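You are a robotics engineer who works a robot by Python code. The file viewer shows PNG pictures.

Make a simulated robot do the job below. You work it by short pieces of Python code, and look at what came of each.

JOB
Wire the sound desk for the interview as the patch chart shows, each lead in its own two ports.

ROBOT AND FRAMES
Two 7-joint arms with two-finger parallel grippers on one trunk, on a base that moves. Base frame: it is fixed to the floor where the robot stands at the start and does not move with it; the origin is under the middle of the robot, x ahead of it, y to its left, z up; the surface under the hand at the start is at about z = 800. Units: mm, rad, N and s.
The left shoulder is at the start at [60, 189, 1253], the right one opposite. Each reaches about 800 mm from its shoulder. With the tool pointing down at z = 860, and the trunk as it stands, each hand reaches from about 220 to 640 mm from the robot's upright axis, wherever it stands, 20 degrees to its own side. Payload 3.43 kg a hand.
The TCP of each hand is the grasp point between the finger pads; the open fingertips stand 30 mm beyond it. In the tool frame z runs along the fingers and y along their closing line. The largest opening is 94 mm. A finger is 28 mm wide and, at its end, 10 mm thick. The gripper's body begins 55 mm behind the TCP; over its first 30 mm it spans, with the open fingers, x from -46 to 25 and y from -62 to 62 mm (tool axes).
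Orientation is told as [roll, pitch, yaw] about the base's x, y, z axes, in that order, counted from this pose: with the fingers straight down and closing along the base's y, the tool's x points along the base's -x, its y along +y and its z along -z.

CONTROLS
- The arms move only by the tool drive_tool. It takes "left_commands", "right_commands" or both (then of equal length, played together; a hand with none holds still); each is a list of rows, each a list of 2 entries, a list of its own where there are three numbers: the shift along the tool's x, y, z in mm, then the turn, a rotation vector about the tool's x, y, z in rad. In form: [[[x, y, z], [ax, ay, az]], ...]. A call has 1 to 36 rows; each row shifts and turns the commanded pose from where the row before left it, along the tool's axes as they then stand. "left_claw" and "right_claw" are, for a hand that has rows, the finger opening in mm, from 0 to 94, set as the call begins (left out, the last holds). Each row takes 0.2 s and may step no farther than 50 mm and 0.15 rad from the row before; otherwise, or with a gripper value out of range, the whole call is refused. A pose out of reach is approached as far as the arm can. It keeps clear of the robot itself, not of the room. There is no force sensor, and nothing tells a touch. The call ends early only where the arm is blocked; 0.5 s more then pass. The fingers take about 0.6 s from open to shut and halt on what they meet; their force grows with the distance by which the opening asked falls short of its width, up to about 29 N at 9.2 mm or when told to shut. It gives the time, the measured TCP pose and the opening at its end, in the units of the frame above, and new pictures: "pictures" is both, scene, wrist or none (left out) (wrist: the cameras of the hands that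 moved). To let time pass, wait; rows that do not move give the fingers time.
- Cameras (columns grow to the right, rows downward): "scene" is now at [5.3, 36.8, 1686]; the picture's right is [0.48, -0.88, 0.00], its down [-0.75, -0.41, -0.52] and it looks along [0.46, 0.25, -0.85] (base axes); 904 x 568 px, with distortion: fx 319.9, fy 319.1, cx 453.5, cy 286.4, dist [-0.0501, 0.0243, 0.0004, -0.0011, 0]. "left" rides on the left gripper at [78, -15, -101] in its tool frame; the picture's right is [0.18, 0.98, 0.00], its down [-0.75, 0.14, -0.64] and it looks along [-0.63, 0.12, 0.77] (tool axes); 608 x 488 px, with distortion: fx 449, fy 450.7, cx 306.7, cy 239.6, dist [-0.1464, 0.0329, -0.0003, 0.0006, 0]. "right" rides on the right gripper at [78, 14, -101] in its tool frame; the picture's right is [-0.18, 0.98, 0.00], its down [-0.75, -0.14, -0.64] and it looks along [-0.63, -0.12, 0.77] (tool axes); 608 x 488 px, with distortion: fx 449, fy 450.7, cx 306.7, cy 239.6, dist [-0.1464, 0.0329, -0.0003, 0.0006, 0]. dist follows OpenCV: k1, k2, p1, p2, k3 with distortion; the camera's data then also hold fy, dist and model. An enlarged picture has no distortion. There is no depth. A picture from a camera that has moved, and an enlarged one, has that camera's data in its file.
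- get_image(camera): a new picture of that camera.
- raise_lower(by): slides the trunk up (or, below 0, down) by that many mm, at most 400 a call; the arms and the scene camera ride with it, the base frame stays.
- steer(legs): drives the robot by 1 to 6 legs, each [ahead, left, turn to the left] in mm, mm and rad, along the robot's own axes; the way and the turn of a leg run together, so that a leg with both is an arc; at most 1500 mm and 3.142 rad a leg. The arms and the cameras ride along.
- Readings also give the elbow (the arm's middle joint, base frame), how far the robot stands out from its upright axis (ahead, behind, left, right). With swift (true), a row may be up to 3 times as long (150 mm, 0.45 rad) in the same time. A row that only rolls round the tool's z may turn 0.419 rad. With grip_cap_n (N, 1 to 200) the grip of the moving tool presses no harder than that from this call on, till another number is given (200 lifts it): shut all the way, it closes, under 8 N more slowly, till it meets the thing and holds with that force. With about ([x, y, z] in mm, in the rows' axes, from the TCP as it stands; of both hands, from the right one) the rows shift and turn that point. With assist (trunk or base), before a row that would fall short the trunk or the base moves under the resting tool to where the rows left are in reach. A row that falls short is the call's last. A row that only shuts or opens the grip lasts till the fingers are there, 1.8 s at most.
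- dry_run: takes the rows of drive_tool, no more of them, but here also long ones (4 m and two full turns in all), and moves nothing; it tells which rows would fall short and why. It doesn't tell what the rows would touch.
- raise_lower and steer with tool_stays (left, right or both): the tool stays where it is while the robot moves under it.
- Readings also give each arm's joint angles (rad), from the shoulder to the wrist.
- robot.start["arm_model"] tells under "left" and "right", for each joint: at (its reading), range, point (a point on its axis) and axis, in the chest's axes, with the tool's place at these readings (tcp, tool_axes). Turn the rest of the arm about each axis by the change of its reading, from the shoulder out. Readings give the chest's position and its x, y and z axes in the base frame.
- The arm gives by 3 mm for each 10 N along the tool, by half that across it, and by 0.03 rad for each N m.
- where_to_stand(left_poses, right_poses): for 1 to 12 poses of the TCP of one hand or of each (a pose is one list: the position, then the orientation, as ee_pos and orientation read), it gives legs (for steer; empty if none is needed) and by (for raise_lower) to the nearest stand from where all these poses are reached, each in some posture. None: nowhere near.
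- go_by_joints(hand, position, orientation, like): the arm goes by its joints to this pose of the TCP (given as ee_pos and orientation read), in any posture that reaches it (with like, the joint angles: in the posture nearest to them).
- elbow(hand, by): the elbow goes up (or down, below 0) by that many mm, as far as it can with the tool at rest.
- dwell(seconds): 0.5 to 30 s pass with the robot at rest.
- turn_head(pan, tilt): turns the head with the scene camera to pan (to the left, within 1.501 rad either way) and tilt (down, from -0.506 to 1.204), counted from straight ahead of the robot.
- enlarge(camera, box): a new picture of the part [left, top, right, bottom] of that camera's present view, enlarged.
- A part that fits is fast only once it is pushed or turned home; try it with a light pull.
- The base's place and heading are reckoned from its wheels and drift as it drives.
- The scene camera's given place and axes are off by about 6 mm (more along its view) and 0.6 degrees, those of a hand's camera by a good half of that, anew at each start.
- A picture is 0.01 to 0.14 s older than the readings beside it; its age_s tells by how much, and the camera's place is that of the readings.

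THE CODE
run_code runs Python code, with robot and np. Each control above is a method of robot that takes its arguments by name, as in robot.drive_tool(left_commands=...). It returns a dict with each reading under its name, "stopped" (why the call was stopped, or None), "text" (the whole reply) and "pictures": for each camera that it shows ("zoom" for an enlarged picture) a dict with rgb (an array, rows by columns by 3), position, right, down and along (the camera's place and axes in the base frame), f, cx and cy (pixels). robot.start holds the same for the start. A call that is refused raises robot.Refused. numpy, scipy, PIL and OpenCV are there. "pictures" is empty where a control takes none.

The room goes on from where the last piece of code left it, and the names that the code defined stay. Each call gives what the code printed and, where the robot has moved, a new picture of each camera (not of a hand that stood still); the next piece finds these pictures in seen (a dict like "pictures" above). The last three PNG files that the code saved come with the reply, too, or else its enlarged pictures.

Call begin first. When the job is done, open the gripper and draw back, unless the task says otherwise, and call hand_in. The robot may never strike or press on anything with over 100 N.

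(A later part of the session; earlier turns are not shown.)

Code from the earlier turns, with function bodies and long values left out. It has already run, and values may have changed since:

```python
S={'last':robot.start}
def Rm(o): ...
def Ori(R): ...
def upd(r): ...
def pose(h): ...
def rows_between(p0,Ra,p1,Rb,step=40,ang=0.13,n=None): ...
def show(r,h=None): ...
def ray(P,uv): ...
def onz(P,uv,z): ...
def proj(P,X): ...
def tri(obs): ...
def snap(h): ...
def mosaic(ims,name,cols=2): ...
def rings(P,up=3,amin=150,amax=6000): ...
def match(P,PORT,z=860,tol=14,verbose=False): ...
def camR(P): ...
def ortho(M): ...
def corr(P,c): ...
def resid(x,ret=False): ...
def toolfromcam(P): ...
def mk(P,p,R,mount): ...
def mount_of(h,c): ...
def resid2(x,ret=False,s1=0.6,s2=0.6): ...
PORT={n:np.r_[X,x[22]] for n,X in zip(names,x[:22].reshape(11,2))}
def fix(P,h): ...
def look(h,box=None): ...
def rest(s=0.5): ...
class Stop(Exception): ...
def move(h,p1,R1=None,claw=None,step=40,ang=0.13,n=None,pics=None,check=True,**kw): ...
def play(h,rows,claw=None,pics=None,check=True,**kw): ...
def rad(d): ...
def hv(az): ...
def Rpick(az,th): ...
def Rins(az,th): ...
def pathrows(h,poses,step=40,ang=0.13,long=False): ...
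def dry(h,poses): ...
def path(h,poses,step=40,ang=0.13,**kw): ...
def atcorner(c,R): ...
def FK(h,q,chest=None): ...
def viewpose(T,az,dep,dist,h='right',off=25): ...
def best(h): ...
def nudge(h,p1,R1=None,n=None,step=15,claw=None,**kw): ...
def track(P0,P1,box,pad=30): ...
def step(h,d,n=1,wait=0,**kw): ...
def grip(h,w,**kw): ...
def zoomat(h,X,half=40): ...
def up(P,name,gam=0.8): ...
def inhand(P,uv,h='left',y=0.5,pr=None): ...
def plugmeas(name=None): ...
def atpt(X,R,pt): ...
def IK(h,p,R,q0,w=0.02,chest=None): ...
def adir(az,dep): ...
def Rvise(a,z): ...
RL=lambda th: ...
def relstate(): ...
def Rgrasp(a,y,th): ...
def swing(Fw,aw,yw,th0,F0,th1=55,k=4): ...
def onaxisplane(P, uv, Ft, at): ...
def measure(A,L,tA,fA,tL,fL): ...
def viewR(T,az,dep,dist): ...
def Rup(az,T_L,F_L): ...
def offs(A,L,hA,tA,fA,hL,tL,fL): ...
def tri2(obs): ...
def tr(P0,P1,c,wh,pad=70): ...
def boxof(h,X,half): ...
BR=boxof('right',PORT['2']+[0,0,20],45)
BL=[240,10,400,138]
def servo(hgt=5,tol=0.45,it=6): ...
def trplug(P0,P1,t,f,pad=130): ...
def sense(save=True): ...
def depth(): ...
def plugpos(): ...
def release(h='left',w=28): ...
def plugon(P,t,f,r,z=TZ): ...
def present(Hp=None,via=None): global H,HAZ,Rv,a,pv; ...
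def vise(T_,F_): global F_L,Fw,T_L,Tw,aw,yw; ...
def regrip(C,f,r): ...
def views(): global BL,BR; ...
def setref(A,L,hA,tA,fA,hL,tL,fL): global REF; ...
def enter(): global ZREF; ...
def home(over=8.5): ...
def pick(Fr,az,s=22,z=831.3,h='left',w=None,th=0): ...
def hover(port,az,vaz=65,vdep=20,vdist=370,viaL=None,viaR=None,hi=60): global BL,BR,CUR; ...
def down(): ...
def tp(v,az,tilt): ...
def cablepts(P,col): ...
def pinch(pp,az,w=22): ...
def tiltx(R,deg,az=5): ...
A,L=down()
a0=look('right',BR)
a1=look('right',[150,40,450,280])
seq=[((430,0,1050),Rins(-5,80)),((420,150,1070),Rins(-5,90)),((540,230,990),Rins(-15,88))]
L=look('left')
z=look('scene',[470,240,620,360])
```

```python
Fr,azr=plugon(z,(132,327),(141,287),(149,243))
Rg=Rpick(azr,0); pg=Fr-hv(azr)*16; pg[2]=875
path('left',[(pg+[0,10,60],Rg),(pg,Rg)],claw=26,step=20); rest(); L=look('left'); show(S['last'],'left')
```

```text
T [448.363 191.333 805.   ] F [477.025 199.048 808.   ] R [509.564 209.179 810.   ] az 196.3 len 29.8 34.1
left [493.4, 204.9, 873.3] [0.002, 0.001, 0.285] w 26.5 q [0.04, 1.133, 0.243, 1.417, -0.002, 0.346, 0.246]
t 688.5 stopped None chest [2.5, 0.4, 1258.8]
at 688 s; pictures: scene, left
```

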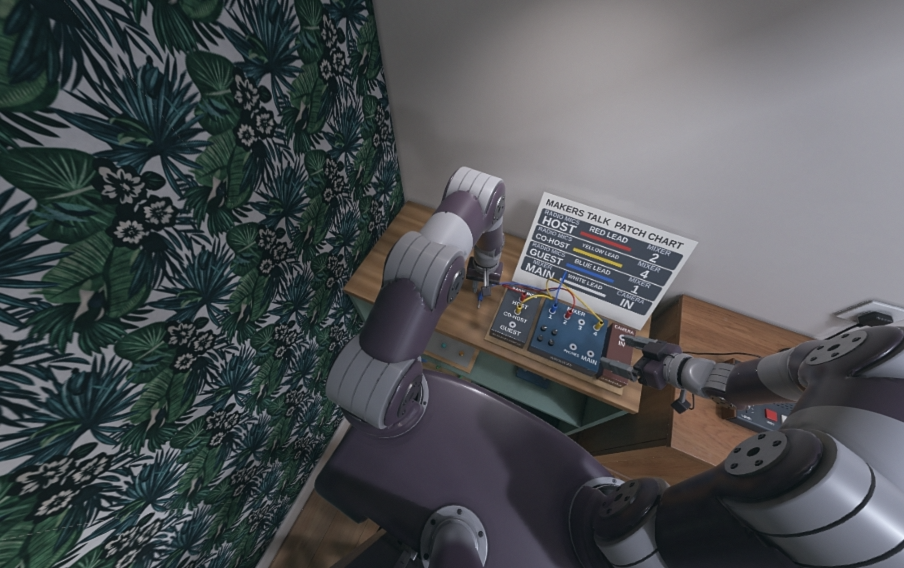

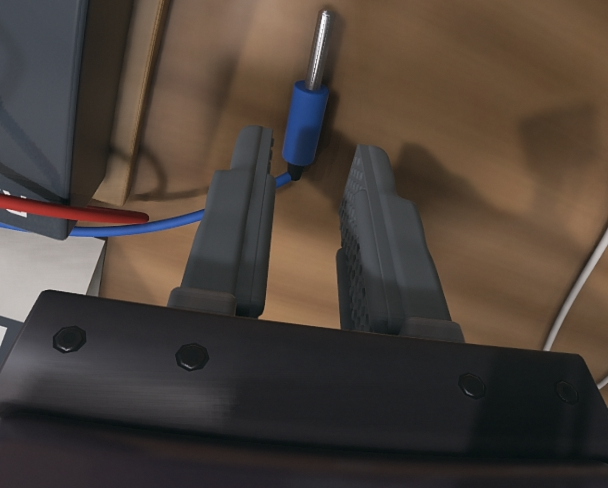

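```python
Fr,azr=plugon(L,(327,10),(311,86),(298,159))
pick(Fr,azr,s=21)
seq=[((560,240,875),Rpick(185,-5)),((620,240,920),Rpick(180,-15)),((650,235,1020),Rpick(180,-22))]
print(dry('left',seq))
path('left',seq,step=10,ang=0.05); rest(1); show(S['last'],'left')
z=look('scene',[470,220,620,360]); up(z,'a.png')
```

```text
T [451.266 192.181 805.   ] F [478.252 199.781 808.   ] R [508.367 209.295 810.   ] az 196.7 len 28.2 31.6
at [498.647 205.392 829.545] err [-0.15  -0.481  1.754]
left width 12.5 None
width 12.5
every row is in reach
left [649.2, 232.8, 1019.8] [-0.002, -0.385, -0.003] w 12.5 q [0.091, 1.03, 0.105, 1.215, 0.091, 0.41, -0.169]
t 702.6 stopped None chest [2.7, 0.5, 1258.8]
at 703 s; pictures: scene, left, k.png, a.png
```

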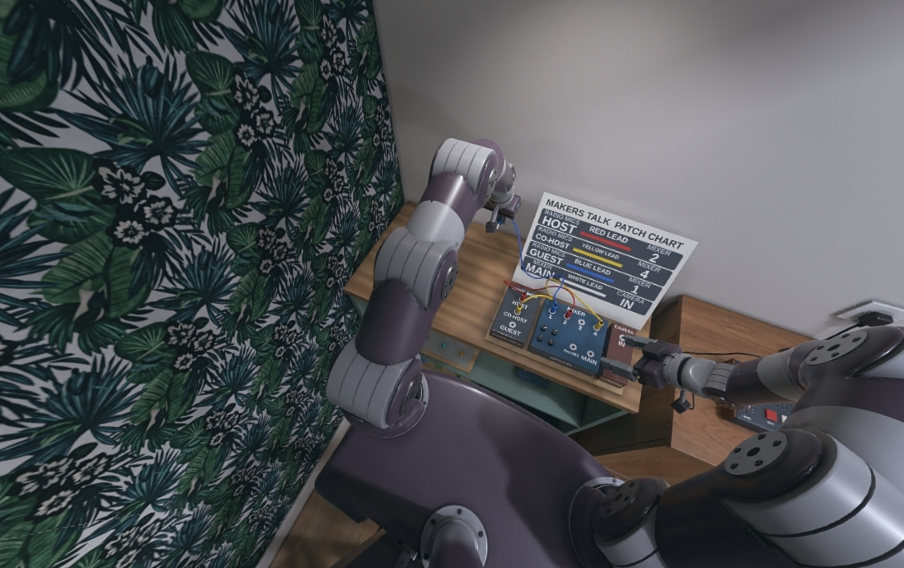

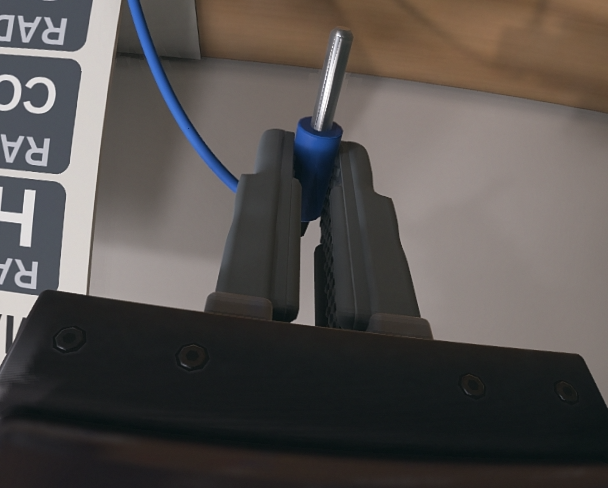

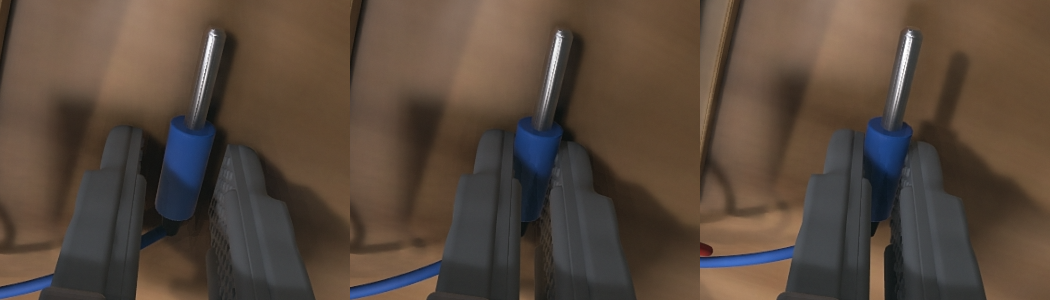

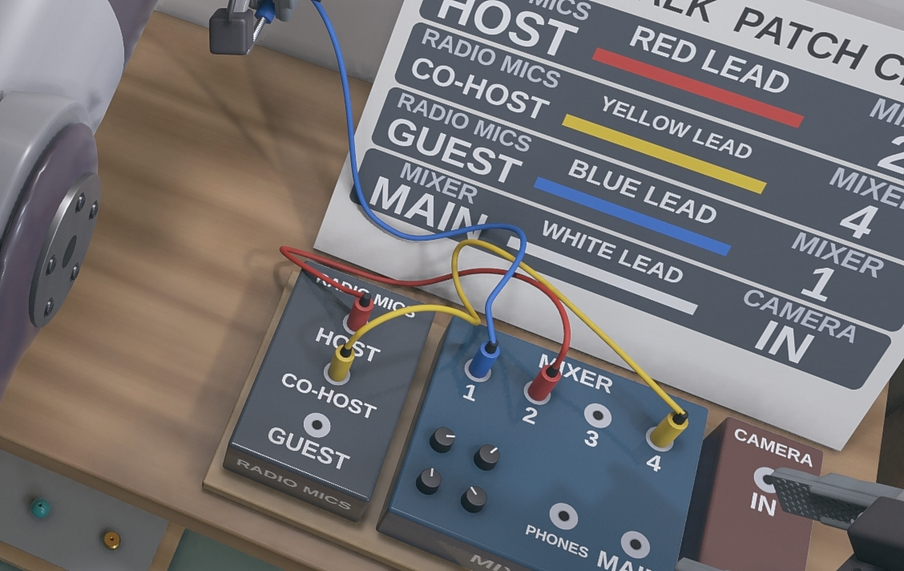

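```python
seq=[((610,265,1130),Rpick(185,-20)),((480,265,1150),Rpick(188,-5))]
path('left',seq,step=12,ang=0.05); rest(0.5)
z=look('scene',[440,190,640,370]); up(z,'a.png')
A,L=present(Hp=(412,155,1035),via=[((430,220,1110),Rpick(183,0))])
```

```text
left [405.7, 155.7, 1068.1] [0.001, -1.006, -0.096] w 12.5 q [-0.105, 0.234, 0.878, 2.241, 0.009, -1.216, 0.002]
right [389.5, 33.7, 1020.6] [1.565, -1.045, -0.095] w 43.9 q [-0.063, 0.897, 0.864, 1.377, -1.408, -1.567, 0.527]
t 718.5 stopped None chest [1.8, -0.6, 1256.0]
at 719 s; pictures: scene, right, left, a.png, m.png
```

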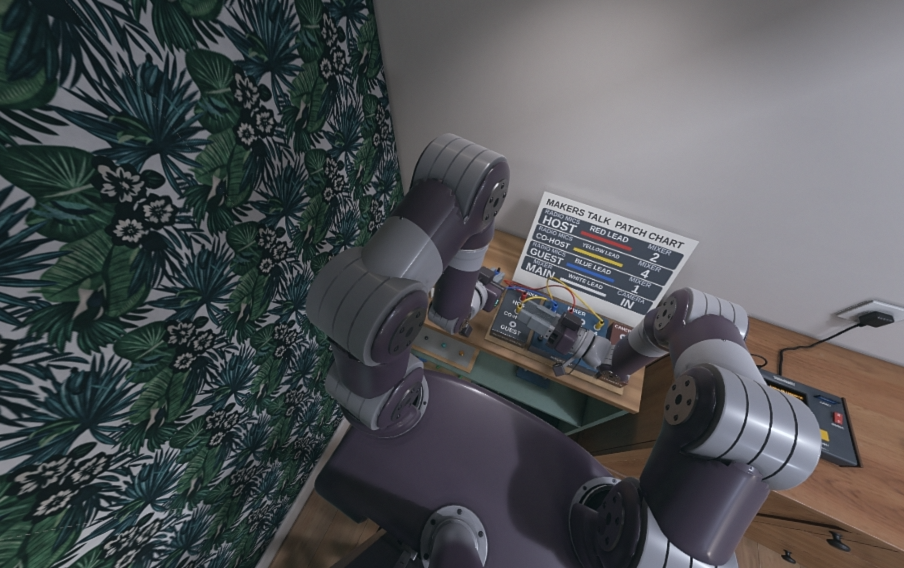

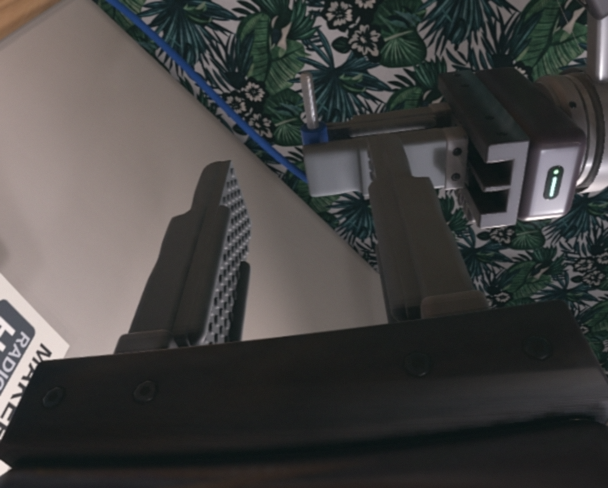

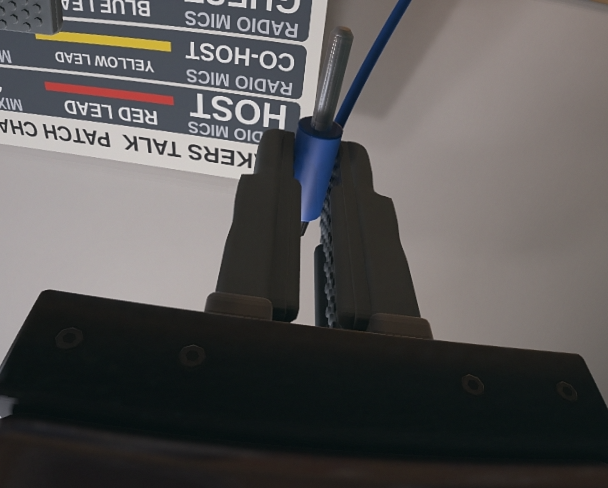

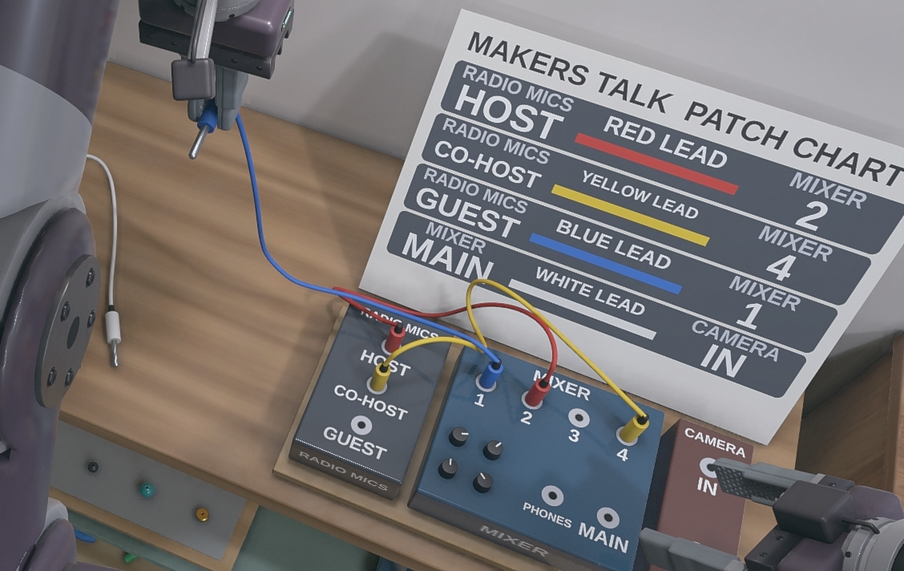

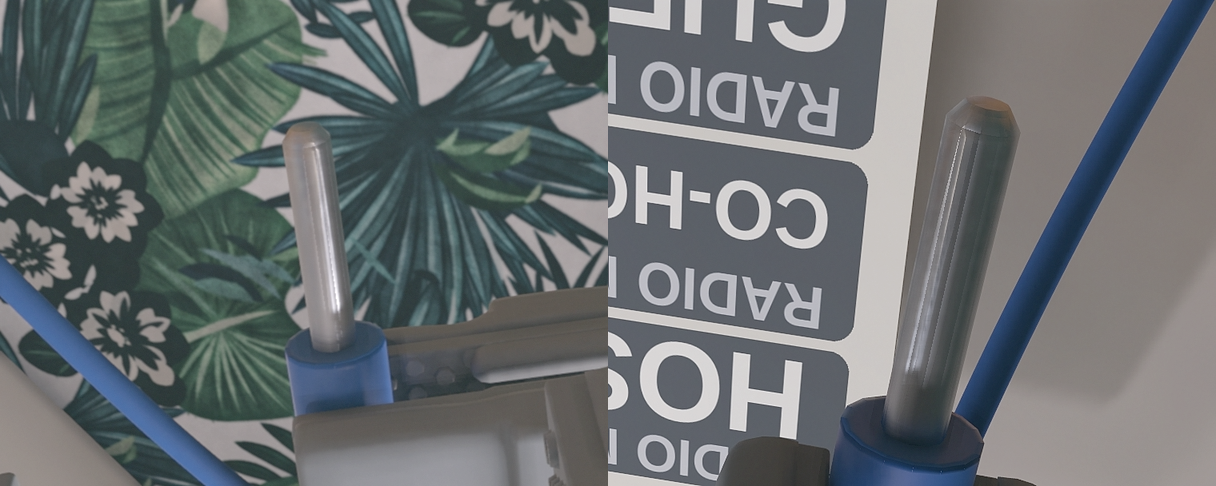

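```python
T_,F_=measure(A,L,(306,129),(335,343),(377,104),(303,433))
C=vise(T_,F_); up(C,'m.png',0.65)
```

```text
T [49.193  0.078 21.618] [0.7, 0.7] F [19.456  0.236 21.998] [0.7, 0.7] len 29.74 theta -0.7 side -0.3
pin in right hand [1.504 0.489 0.356]
right width 5.0 None
left width 27.5 None
front in left [ 8.923  1.53  39.223]
at 731 s; pictures: scene, right, left, m.png
```

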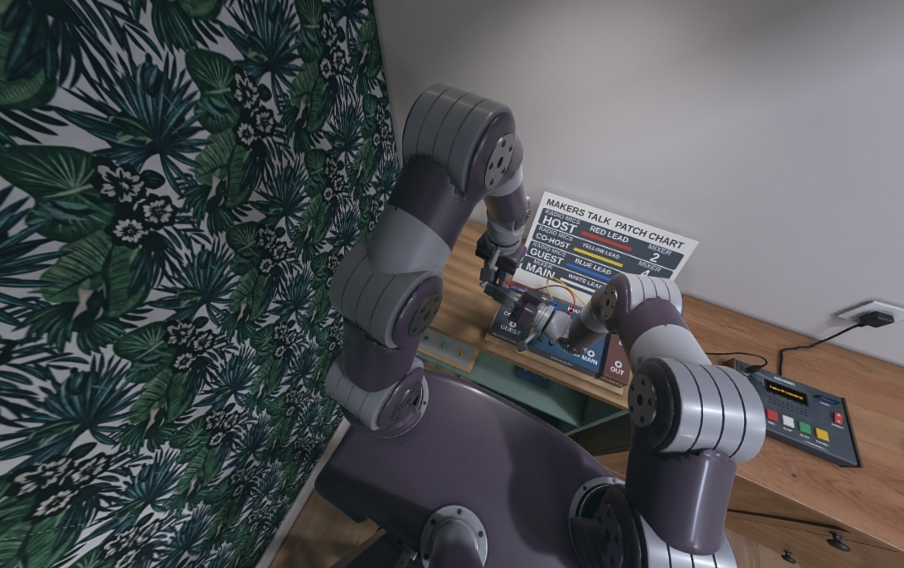

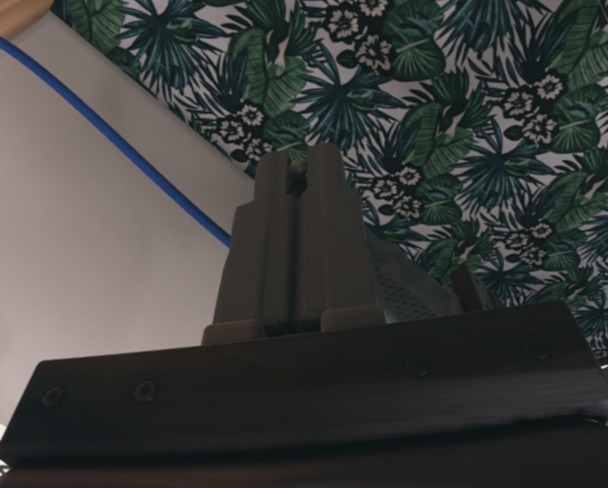

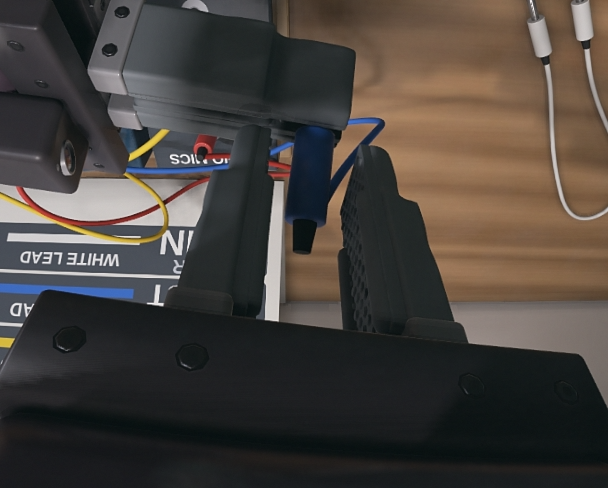

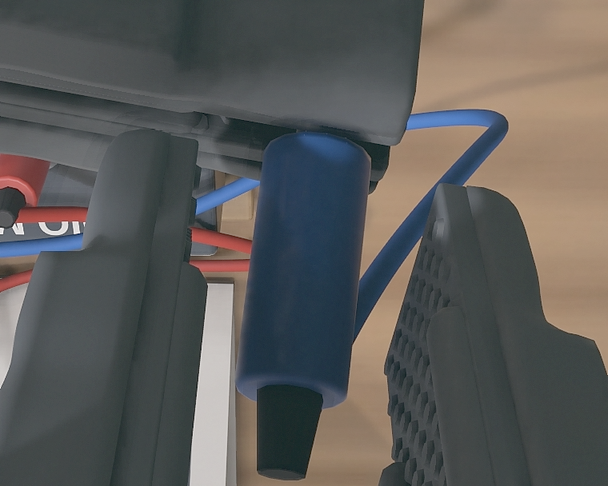

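```python
A,L=regrip(C,(317,151),(291,389))
```

```text
[[ 9.385  1.232 39.882]
 [-9.073  1.449 13.557]]
left width 12.5 None
right width 50.4 None
at 737 s; pictures: scene, right, left, m.png
```

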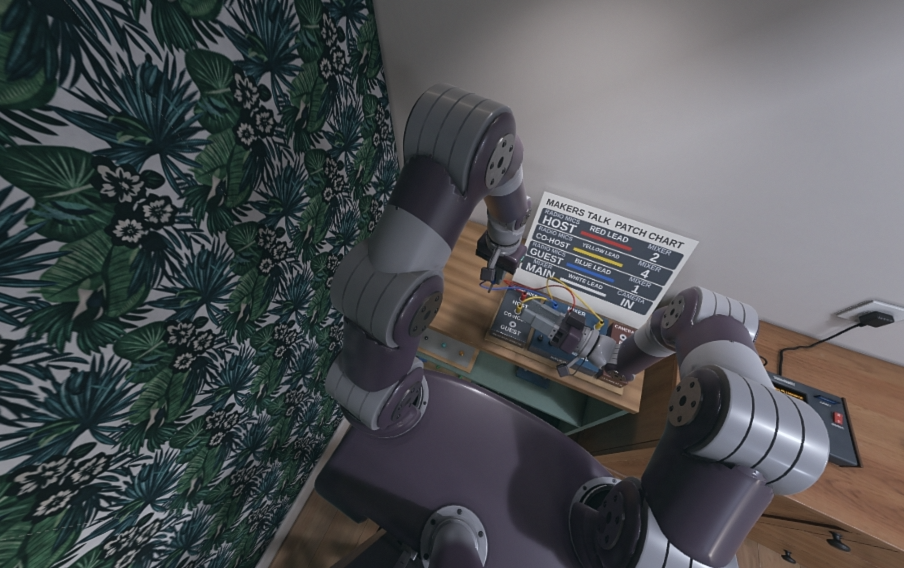

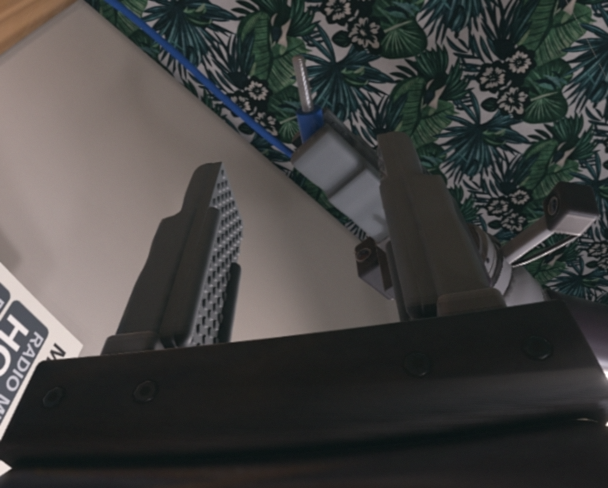

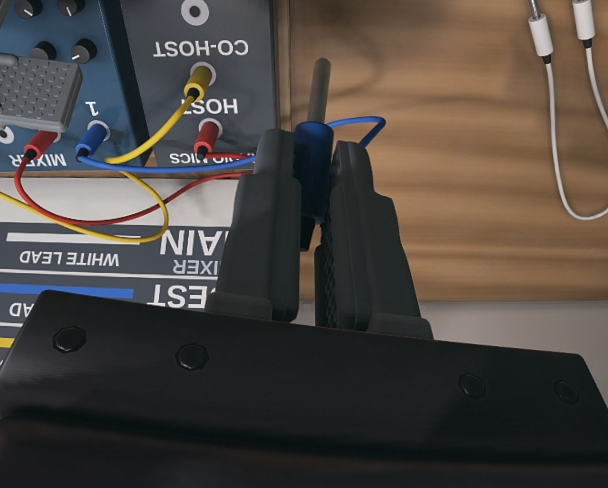

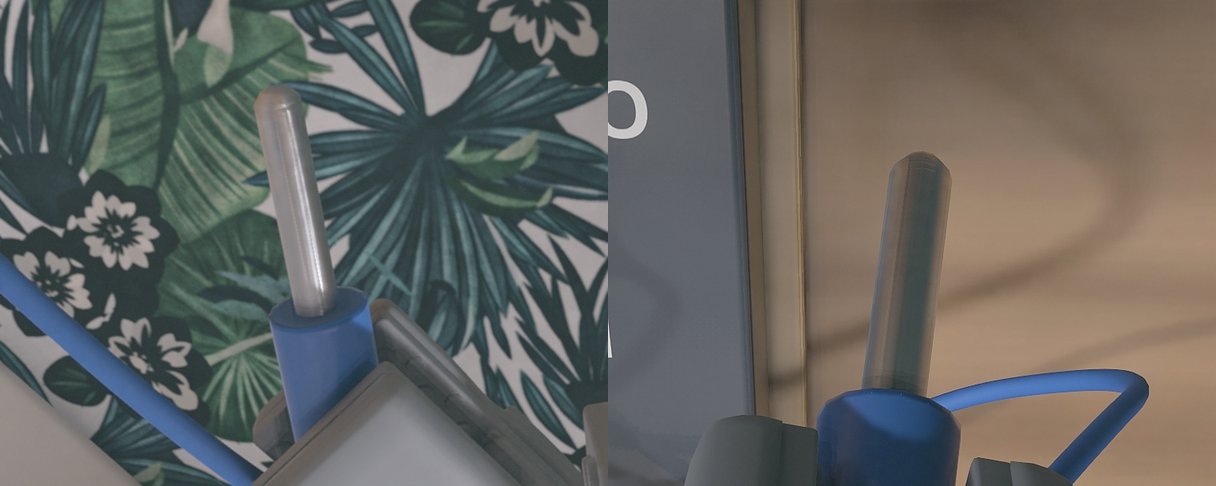

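```python
T_L,F_L=measure(A,L,(277,90),(319,308),(314,161),(282,425))
aT=T_L-F_L; TILT=90-np.degrees(np.arctan2(aT[2],aT[0]))
CUR='GUEST'; X=PORT[CUR]
vp=viewpose(X+[0,0,15],80,24,370); print(vp[0]); pr,Rr=best('right')
path('right',[(pr-[10,110,-10],Rr),vp],claw=80,step=30,ang=0.1)
seq=[tp((410,155,1000),-5.5,TILT),tp((405,120,945),-5,TILT),tp(X+[-8,8,50],-5,TILT),tp(X+[0,0,35],-5,TILT)]
print(dry('left',seq+[tp(X+[0,0,-38],-5,TILT)]))
path('left',seq,step=12,ang=0.05); rest(1); show(S['last'])
A,L=down()
```

```text
T [27.681  0.942 62.6  ] [0.2, 0.2] F [10.794  0.832 38.241] [0.1, 0.1] len 29.64 theta 55.3 side 0.2
[ 389.59  -130.037 1001.236]
every row is in reach
left [412.8, 76.3, 963.1] [0.006, -0.6, -0.086] w 12.4 q [-0.414, 0.496, 0.712, 1.988, 0.312, -0.654, 0.021]
right [391.3, -131.6, 999.1] [0.007, -0.719, 1.512] w 80.5 q [0.236, 0.442, 0.778, 1.658, -2.021, -0.803, 0.368]
t 747.5 stopped None chest [1.9, -1.4, 1240.3]
pred right [[291.0, 115.0], [297.0, 190.0], [322.0, 375.0]] left [[339.0, 92.0], [314.0, 197.0], [283.0, 460.0]]
at 749 s; pictures: scene, right, left, m.png
```

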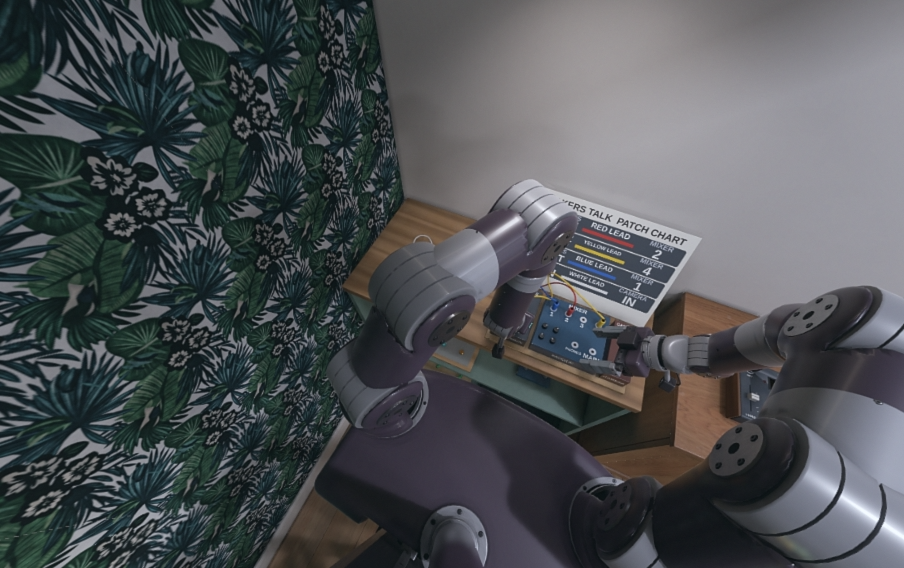

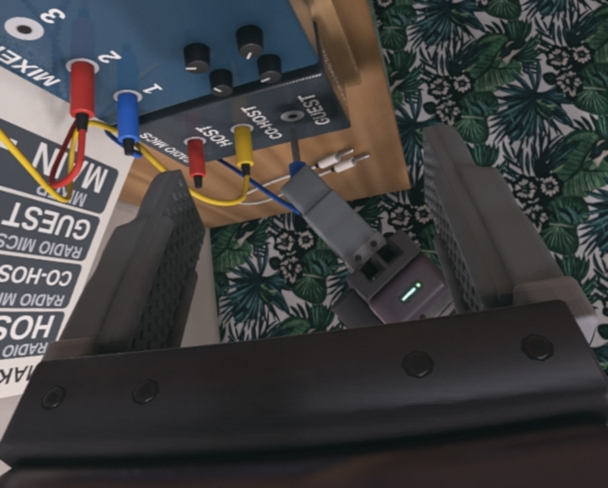

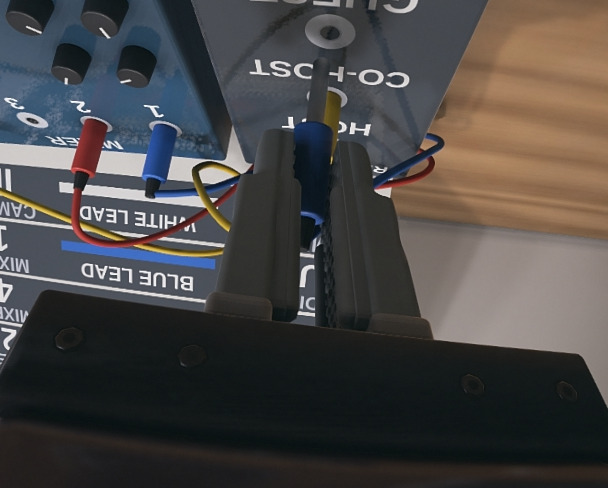

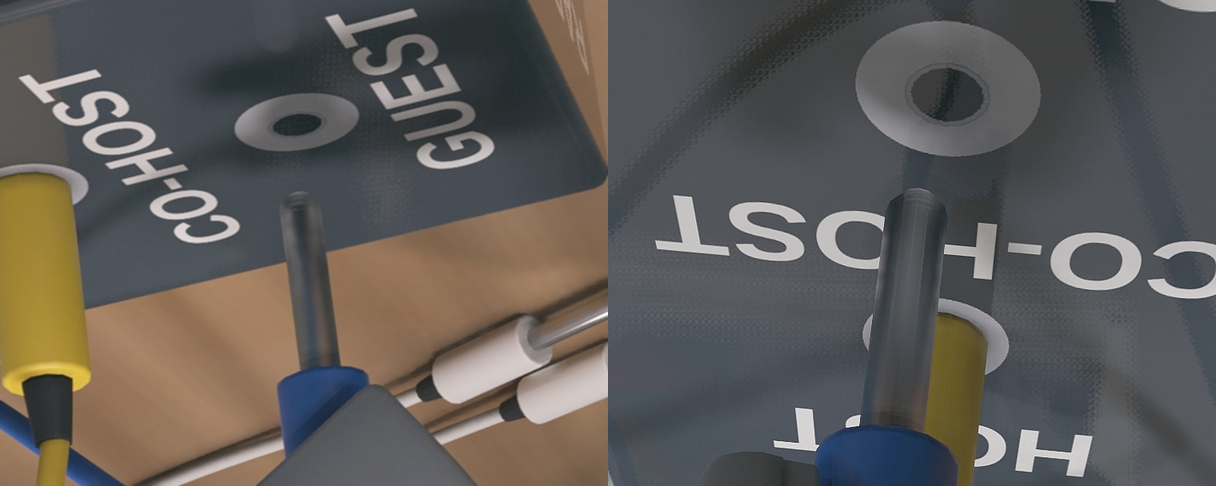

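```python
setref(A,L,(297,124),(298,196),(322,381),(340,94),(311,197),(280,461))
enter()
```

```text
hole [424.409  74.727 861.746] 0.26 tip-hole [ 0.942 -1.555 12.091] 0.42 lean deg [-0.183 -0.441] 0.38 len 29.5
tip-hole [ 0.94 -1.55 12.09] q [1. 1. 1.] 0.26 0.42
tip-hole [ 0.98 -0.45  5.14] q [0.99 0.99 0.97] 0.35 0.3
tip-hole [-0.28  0.11  5.47] q [0.96 1.   0.92] 0.66 0.61
to go [ 0.535  0.694 25.471]
at 753 s; pictures: scene, left, m.png, n.png
```

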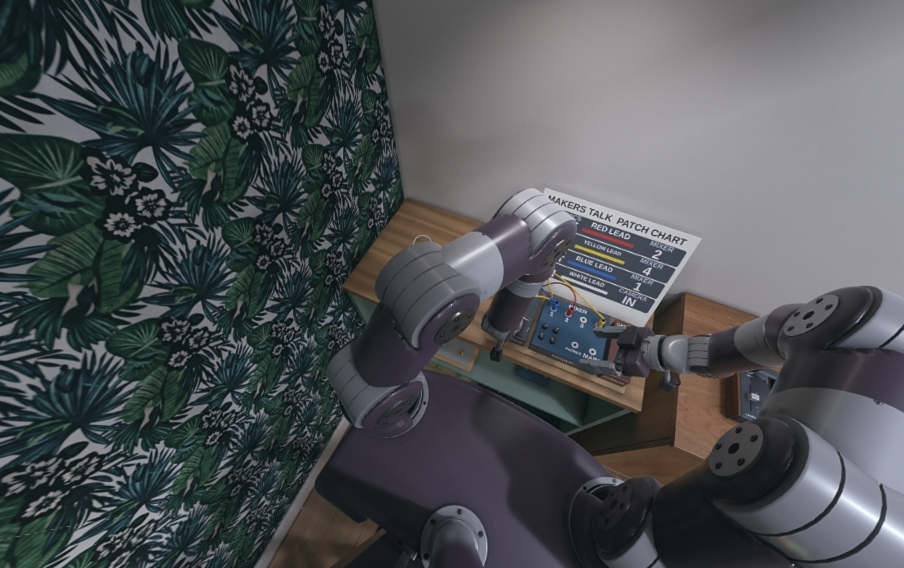

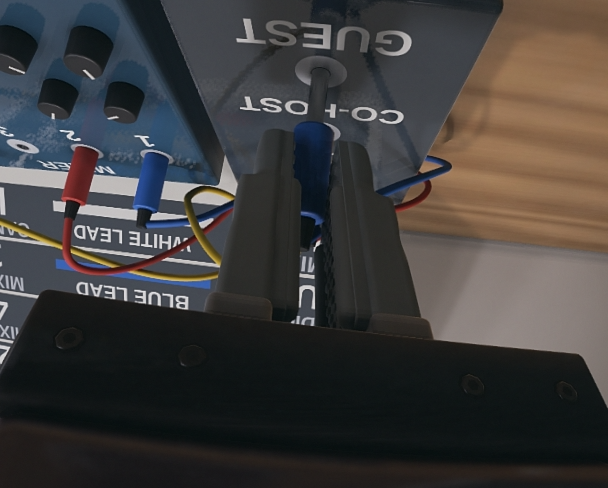

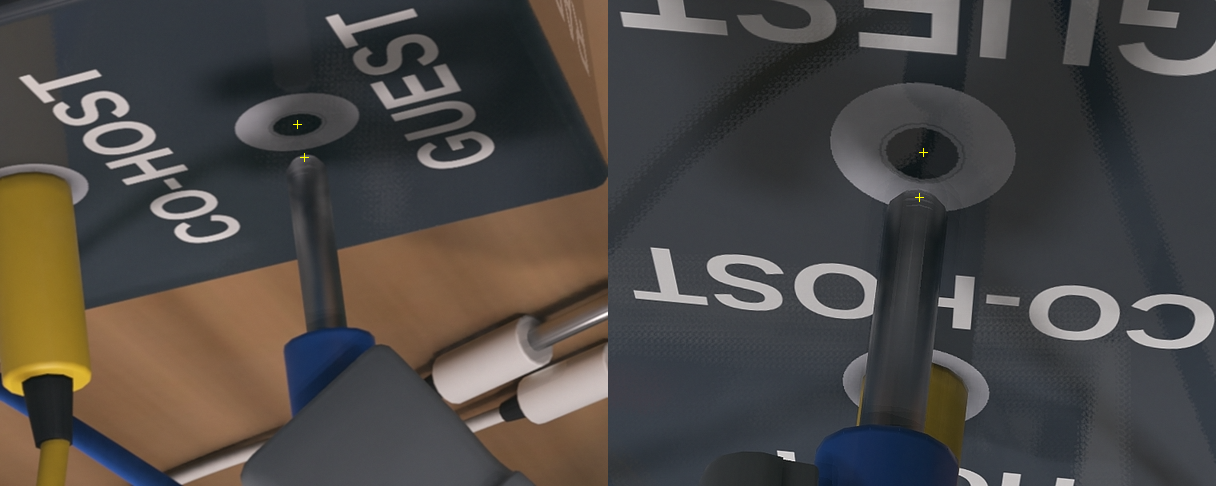

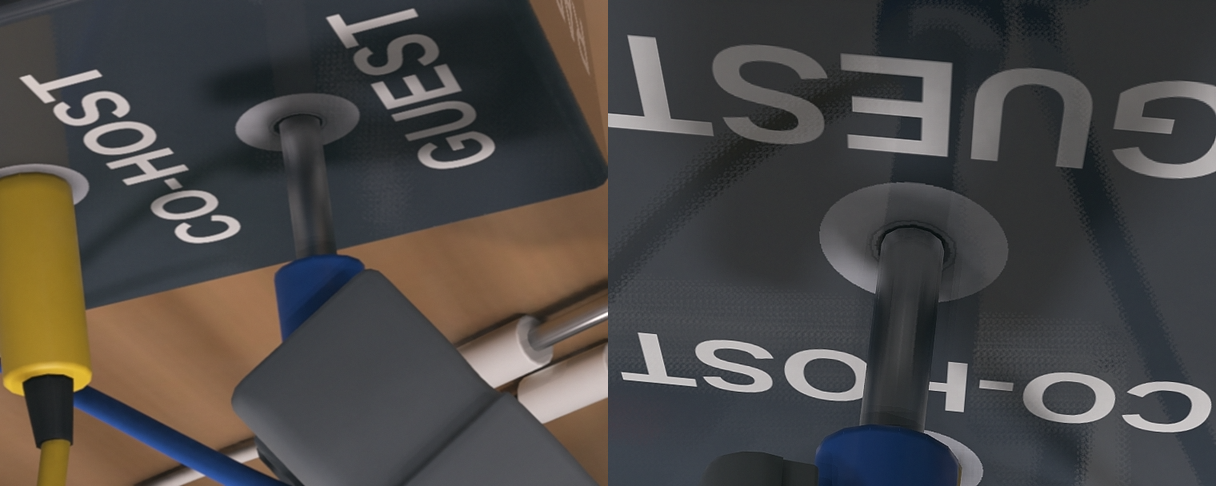

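```python
home()
```

```text
cmd 18.0 meas [-0.3  1.1 19.2]
cmd 12.0 meas [-0.2  1.2 13.2]
cmd 8.0 meas [-1.2  0.7 11.2]
cmd 4.0 meas [-0.6  0.3  7.1]
cmd 1.0 meas [-1.   0.3  4.9]
cmd -2.0 meas [-0.7 -0.1  2.3]
cmd -4.5 meas [-0.1  1.   0.3]
cmd -6.5 meas [-0.3  0.6  0.2]
cmd -8.5 meas [-0.4  0.6  0.2]
cmd -3.5 meas [-0.4  0.2  0.1]
cmd 1.0 meas [0.3 0.9 1. ]
at 765 s; pictures: scene, left, n.png
```

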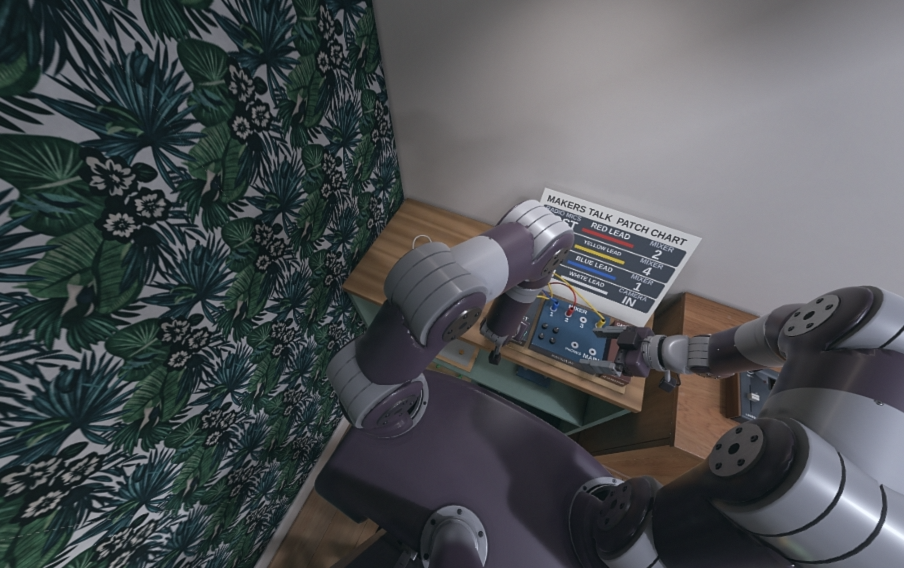

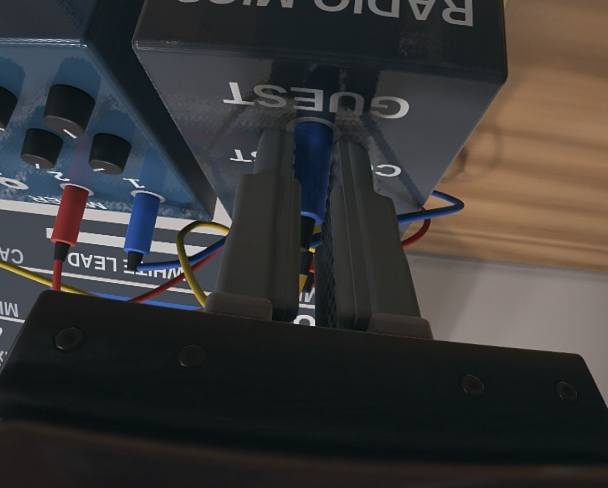

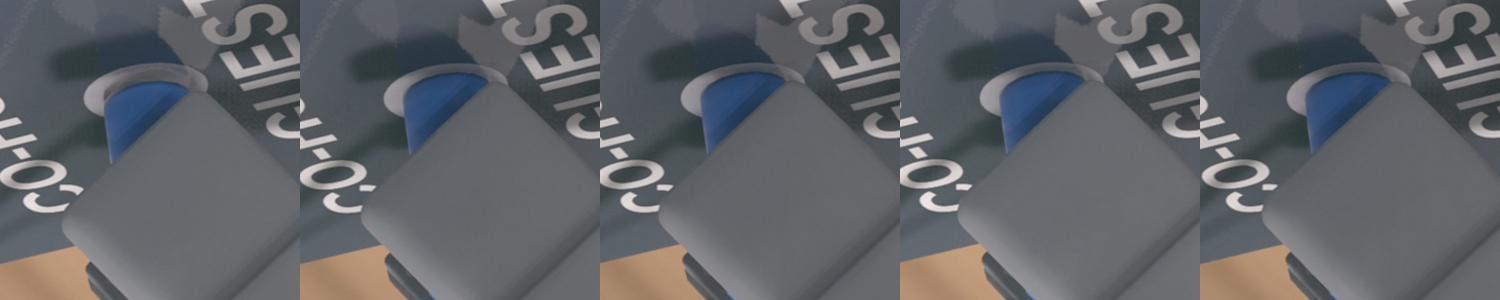

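```python
print(best('left')); print(best('right'))
```

```text
(array([411.953,  75.836, 898.625]), array([[-0.816,  0.087,  0.571],
       [ 0.065,  0.996, -0.059],
       [-0.574, -0.011, -0.819]]))
(array([ 391.996, -132.652,  998.662]), array([[-0.044, -0.999,  0.031],
       [-0.751,  0.054,  0.658],
       [-0.659,  0.005, -0.753]]))
at 765 s; pictures: none, as the robot has not moved
```

```python
print(T_L,F_L,TILT,BR,BL,CUR)
show(S['last'])
```

```text
[27.681  0.942 62.6  ] [10.794  0.832 38.241] 34.73004305505975 [np.float64(238.5484122774814), np.float64(94.51427271955185), np.float64(350.679559818465), np.float64(184.51427271955185)] [240, 10, 400, 138] GUEST
left [412.0, 76.1, 897.7] [-0.013, -0.611, -0.081] w 12.4 q [-0.41, 0.728, 0.77, 1.822, 0.251, -0.785, 0.094]
right [391.9, -132.6, 998.4] [0.008, -0.717, 1.512] w 80.5 q [0.236, 0.449, 0.784, 1.655, -2.016, -0.799, 0.36]
t 764.8 stopped None chest [2.7, -1.6, 1243.5]
at 765 s; pictures: none, as the robot has not moved
```

```python
grip('left',28); rest(0.5)
p,R=best('left'); hz=R[:,2].copy(); hz[2]=0; hz/=np.linalg.norm(hz)
for c in ([(p-hz*30+[0,0,25],R),(p-hz*60+[0,0,80],R)],[(p-hz*20+[0,0,25],R),(p-hz*25+[0,0,90],R)]):
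    print(dry('left',c))
```

```text
left width 27.7 None
every row is in reach
every row is in reach
at 766 s; pictures: scene, left
```

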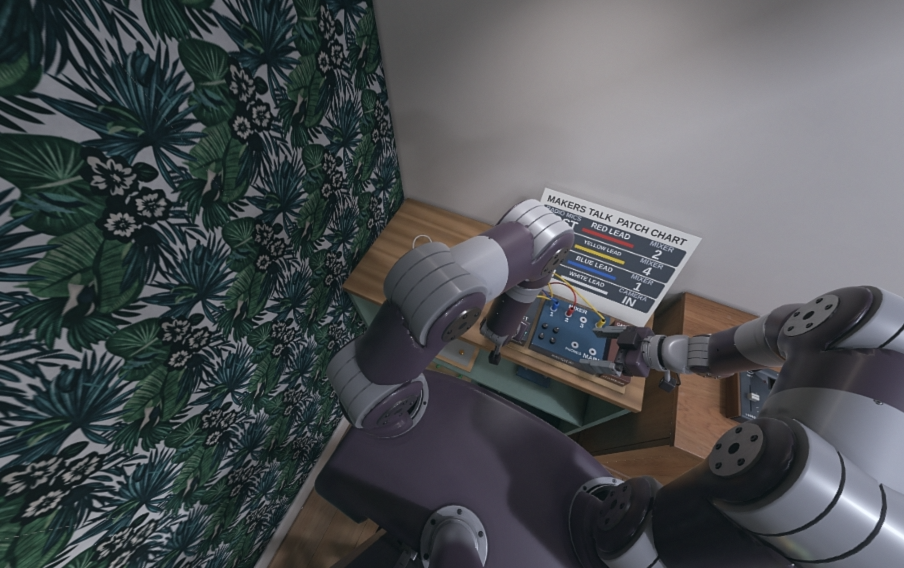

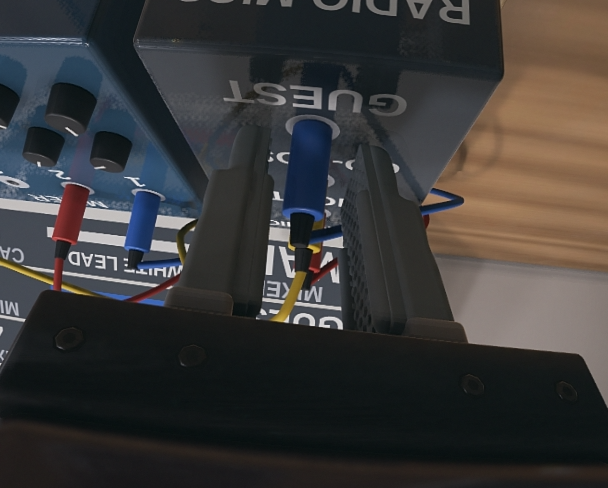

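```python
path('left',[(p-hz*30+[0,0,25],R),(p-hz*60+[0,0,80],R)],step=15); rest()
A=look('right',BR); up(A,'m.png',0.7); show(S['last'])
```

```text
left [350.3, 81.8, 978.7] [-0.011, -0.611, -0.079] w 27.7 q [-0.503, 0.422, 0.787, 2.166, 0.311, -0.833, 0.14]
right [391.5, -132.4, 998.4] [0.006, -0.717, 1.512] w 80.5 q [0.236, 0.466, 0.791, 1.639, -2.007, -0.796, 0.349]
t 768.6 stopped None chest [1.1, -0.5, 1249.3]
at 769 s; pictures: scene, left, m.png
```

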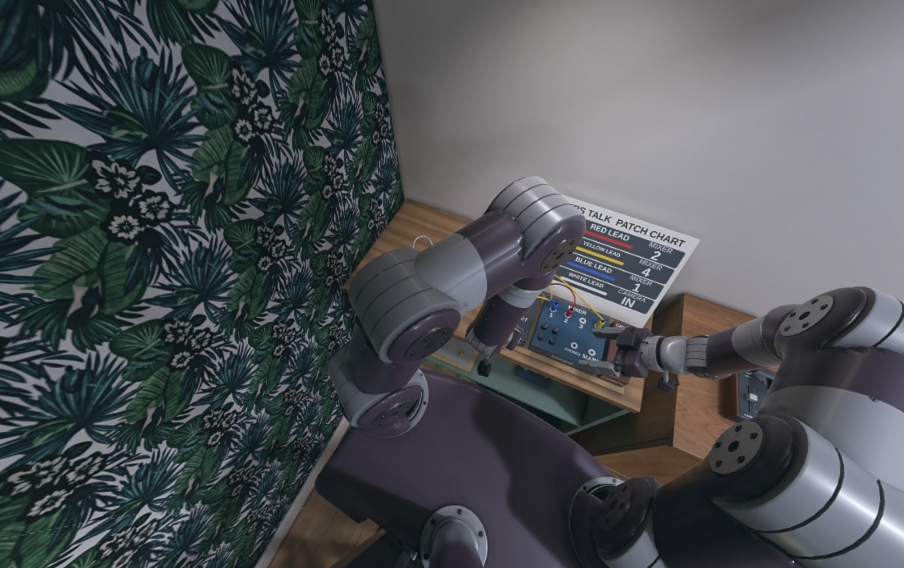

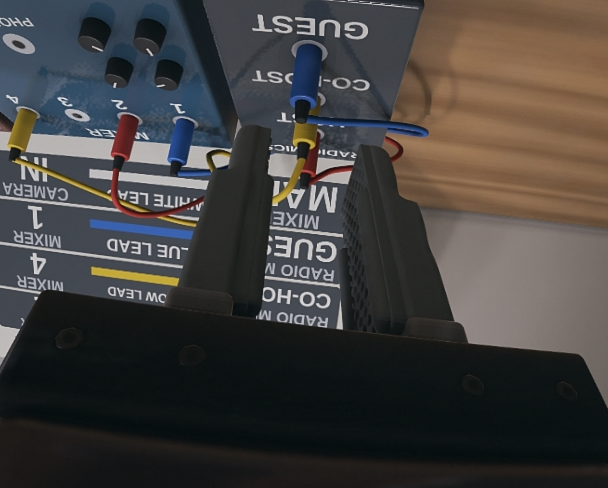

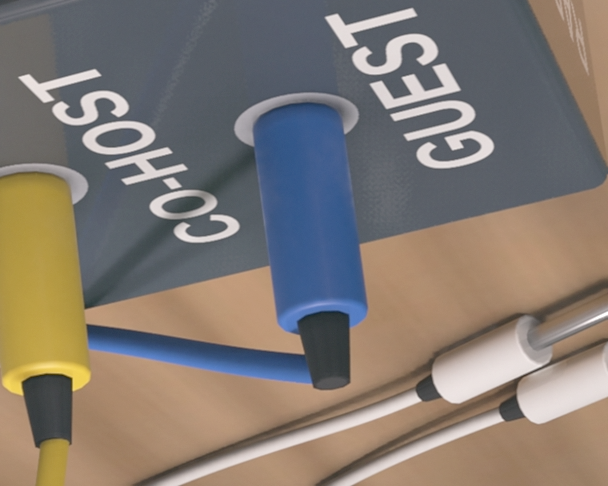

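```python
p,R=best('left')
seq=[(np.array([370,200,1000.]),Rpick(190,-15)),(np.array([440,350,960.]),Rpick(205,0))]
print(dry('left',seq))
print(dry('left',seq+[(np.array([405,270,900.]),Rpick(150,0)),(np.array([405,270,831.]),Rpick(85,0))]))
path('left',seq,step=30,ang=0.1); rest(); show(S['last'])
L=look('left'); up(L,'m.png')
W=cablepts(L,'white'); print(W.min(0),W.max(0))
```

```text
every row is in reach
every row is in reach
left [439.7, 347.6, 957.9] [0.003, 0.002, 0.436] w 27.7 q [0.398, 0.976, 0.012, 1.794, -0.002, 0.36, 0.04]
right [391.4, -131.6, 998.0] [0.006, -0.717, 1.512] w 80.5 q [0.236, 0.49, 0.803, 1.618, -1.991, -0.787, 0.325]
t 772.7 stopped None chest [2.1, 0.5, 1258.0]
[393.339 330.573 803.2  ] [590.815 444.248 803.2  ]
at 773 s; pictures: scene, left, m.png
```

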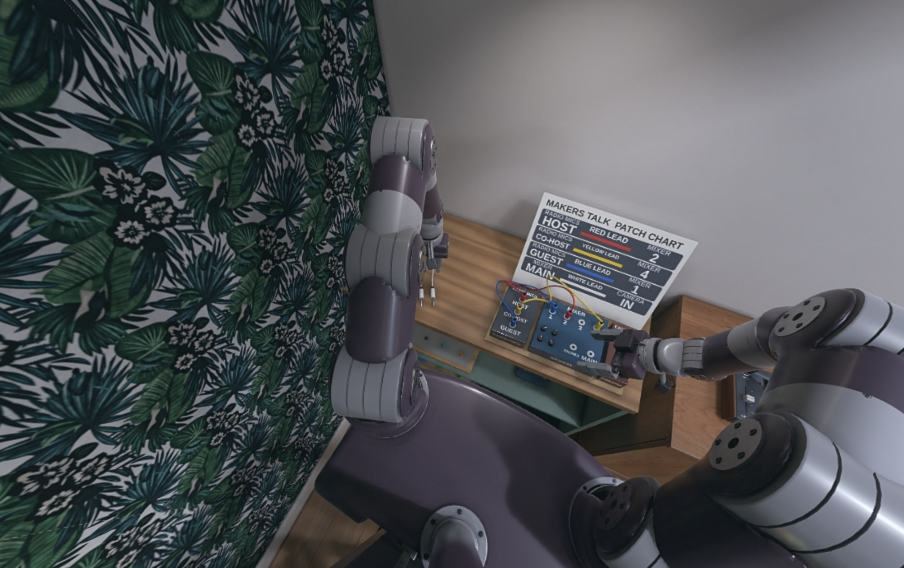

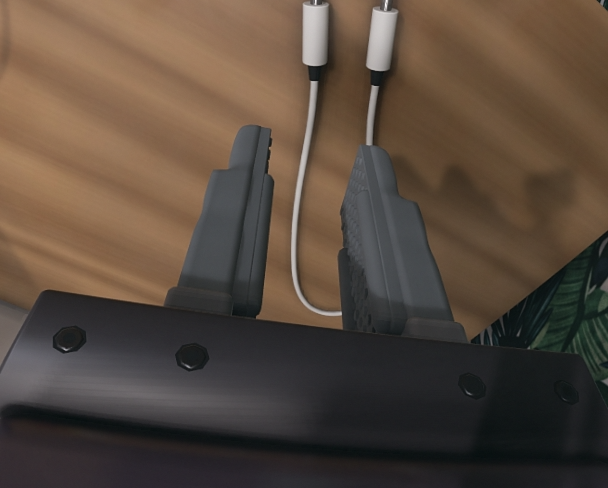

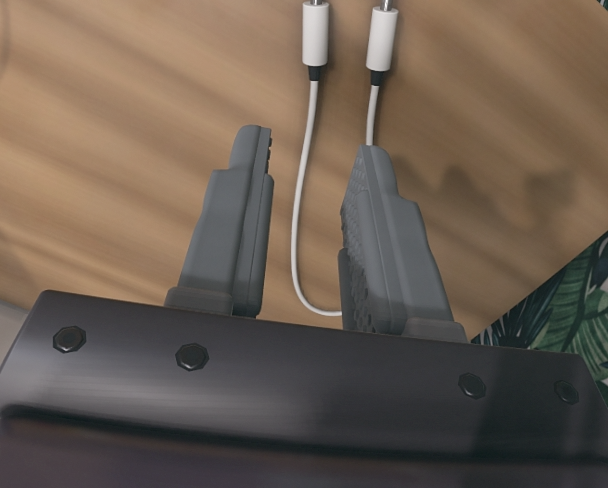

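```python
q=onz(L,[(316,3),(314,81),(386,10),(377,86)],808); print(q)
az=np.degrees(np.arctan2(*(q[0]-q[1])[[1,0]]))%360; print(az)
pg=q[0]-hv(az)*22; pg[2]=870
path('left',[(pg,Rpick(az,0))],claw=24,step=20); rest()
L=look('left'); up(L,'m.png')
```

```text
[[413.84  334.961 808.   ]
 [449.092 359.648 808.   ]
 [394.488 367.    808.   ]
 [429.752 391.016 808.   ]]
215.0031886648915
at 775 s; pictures: scene, left, m.png
```

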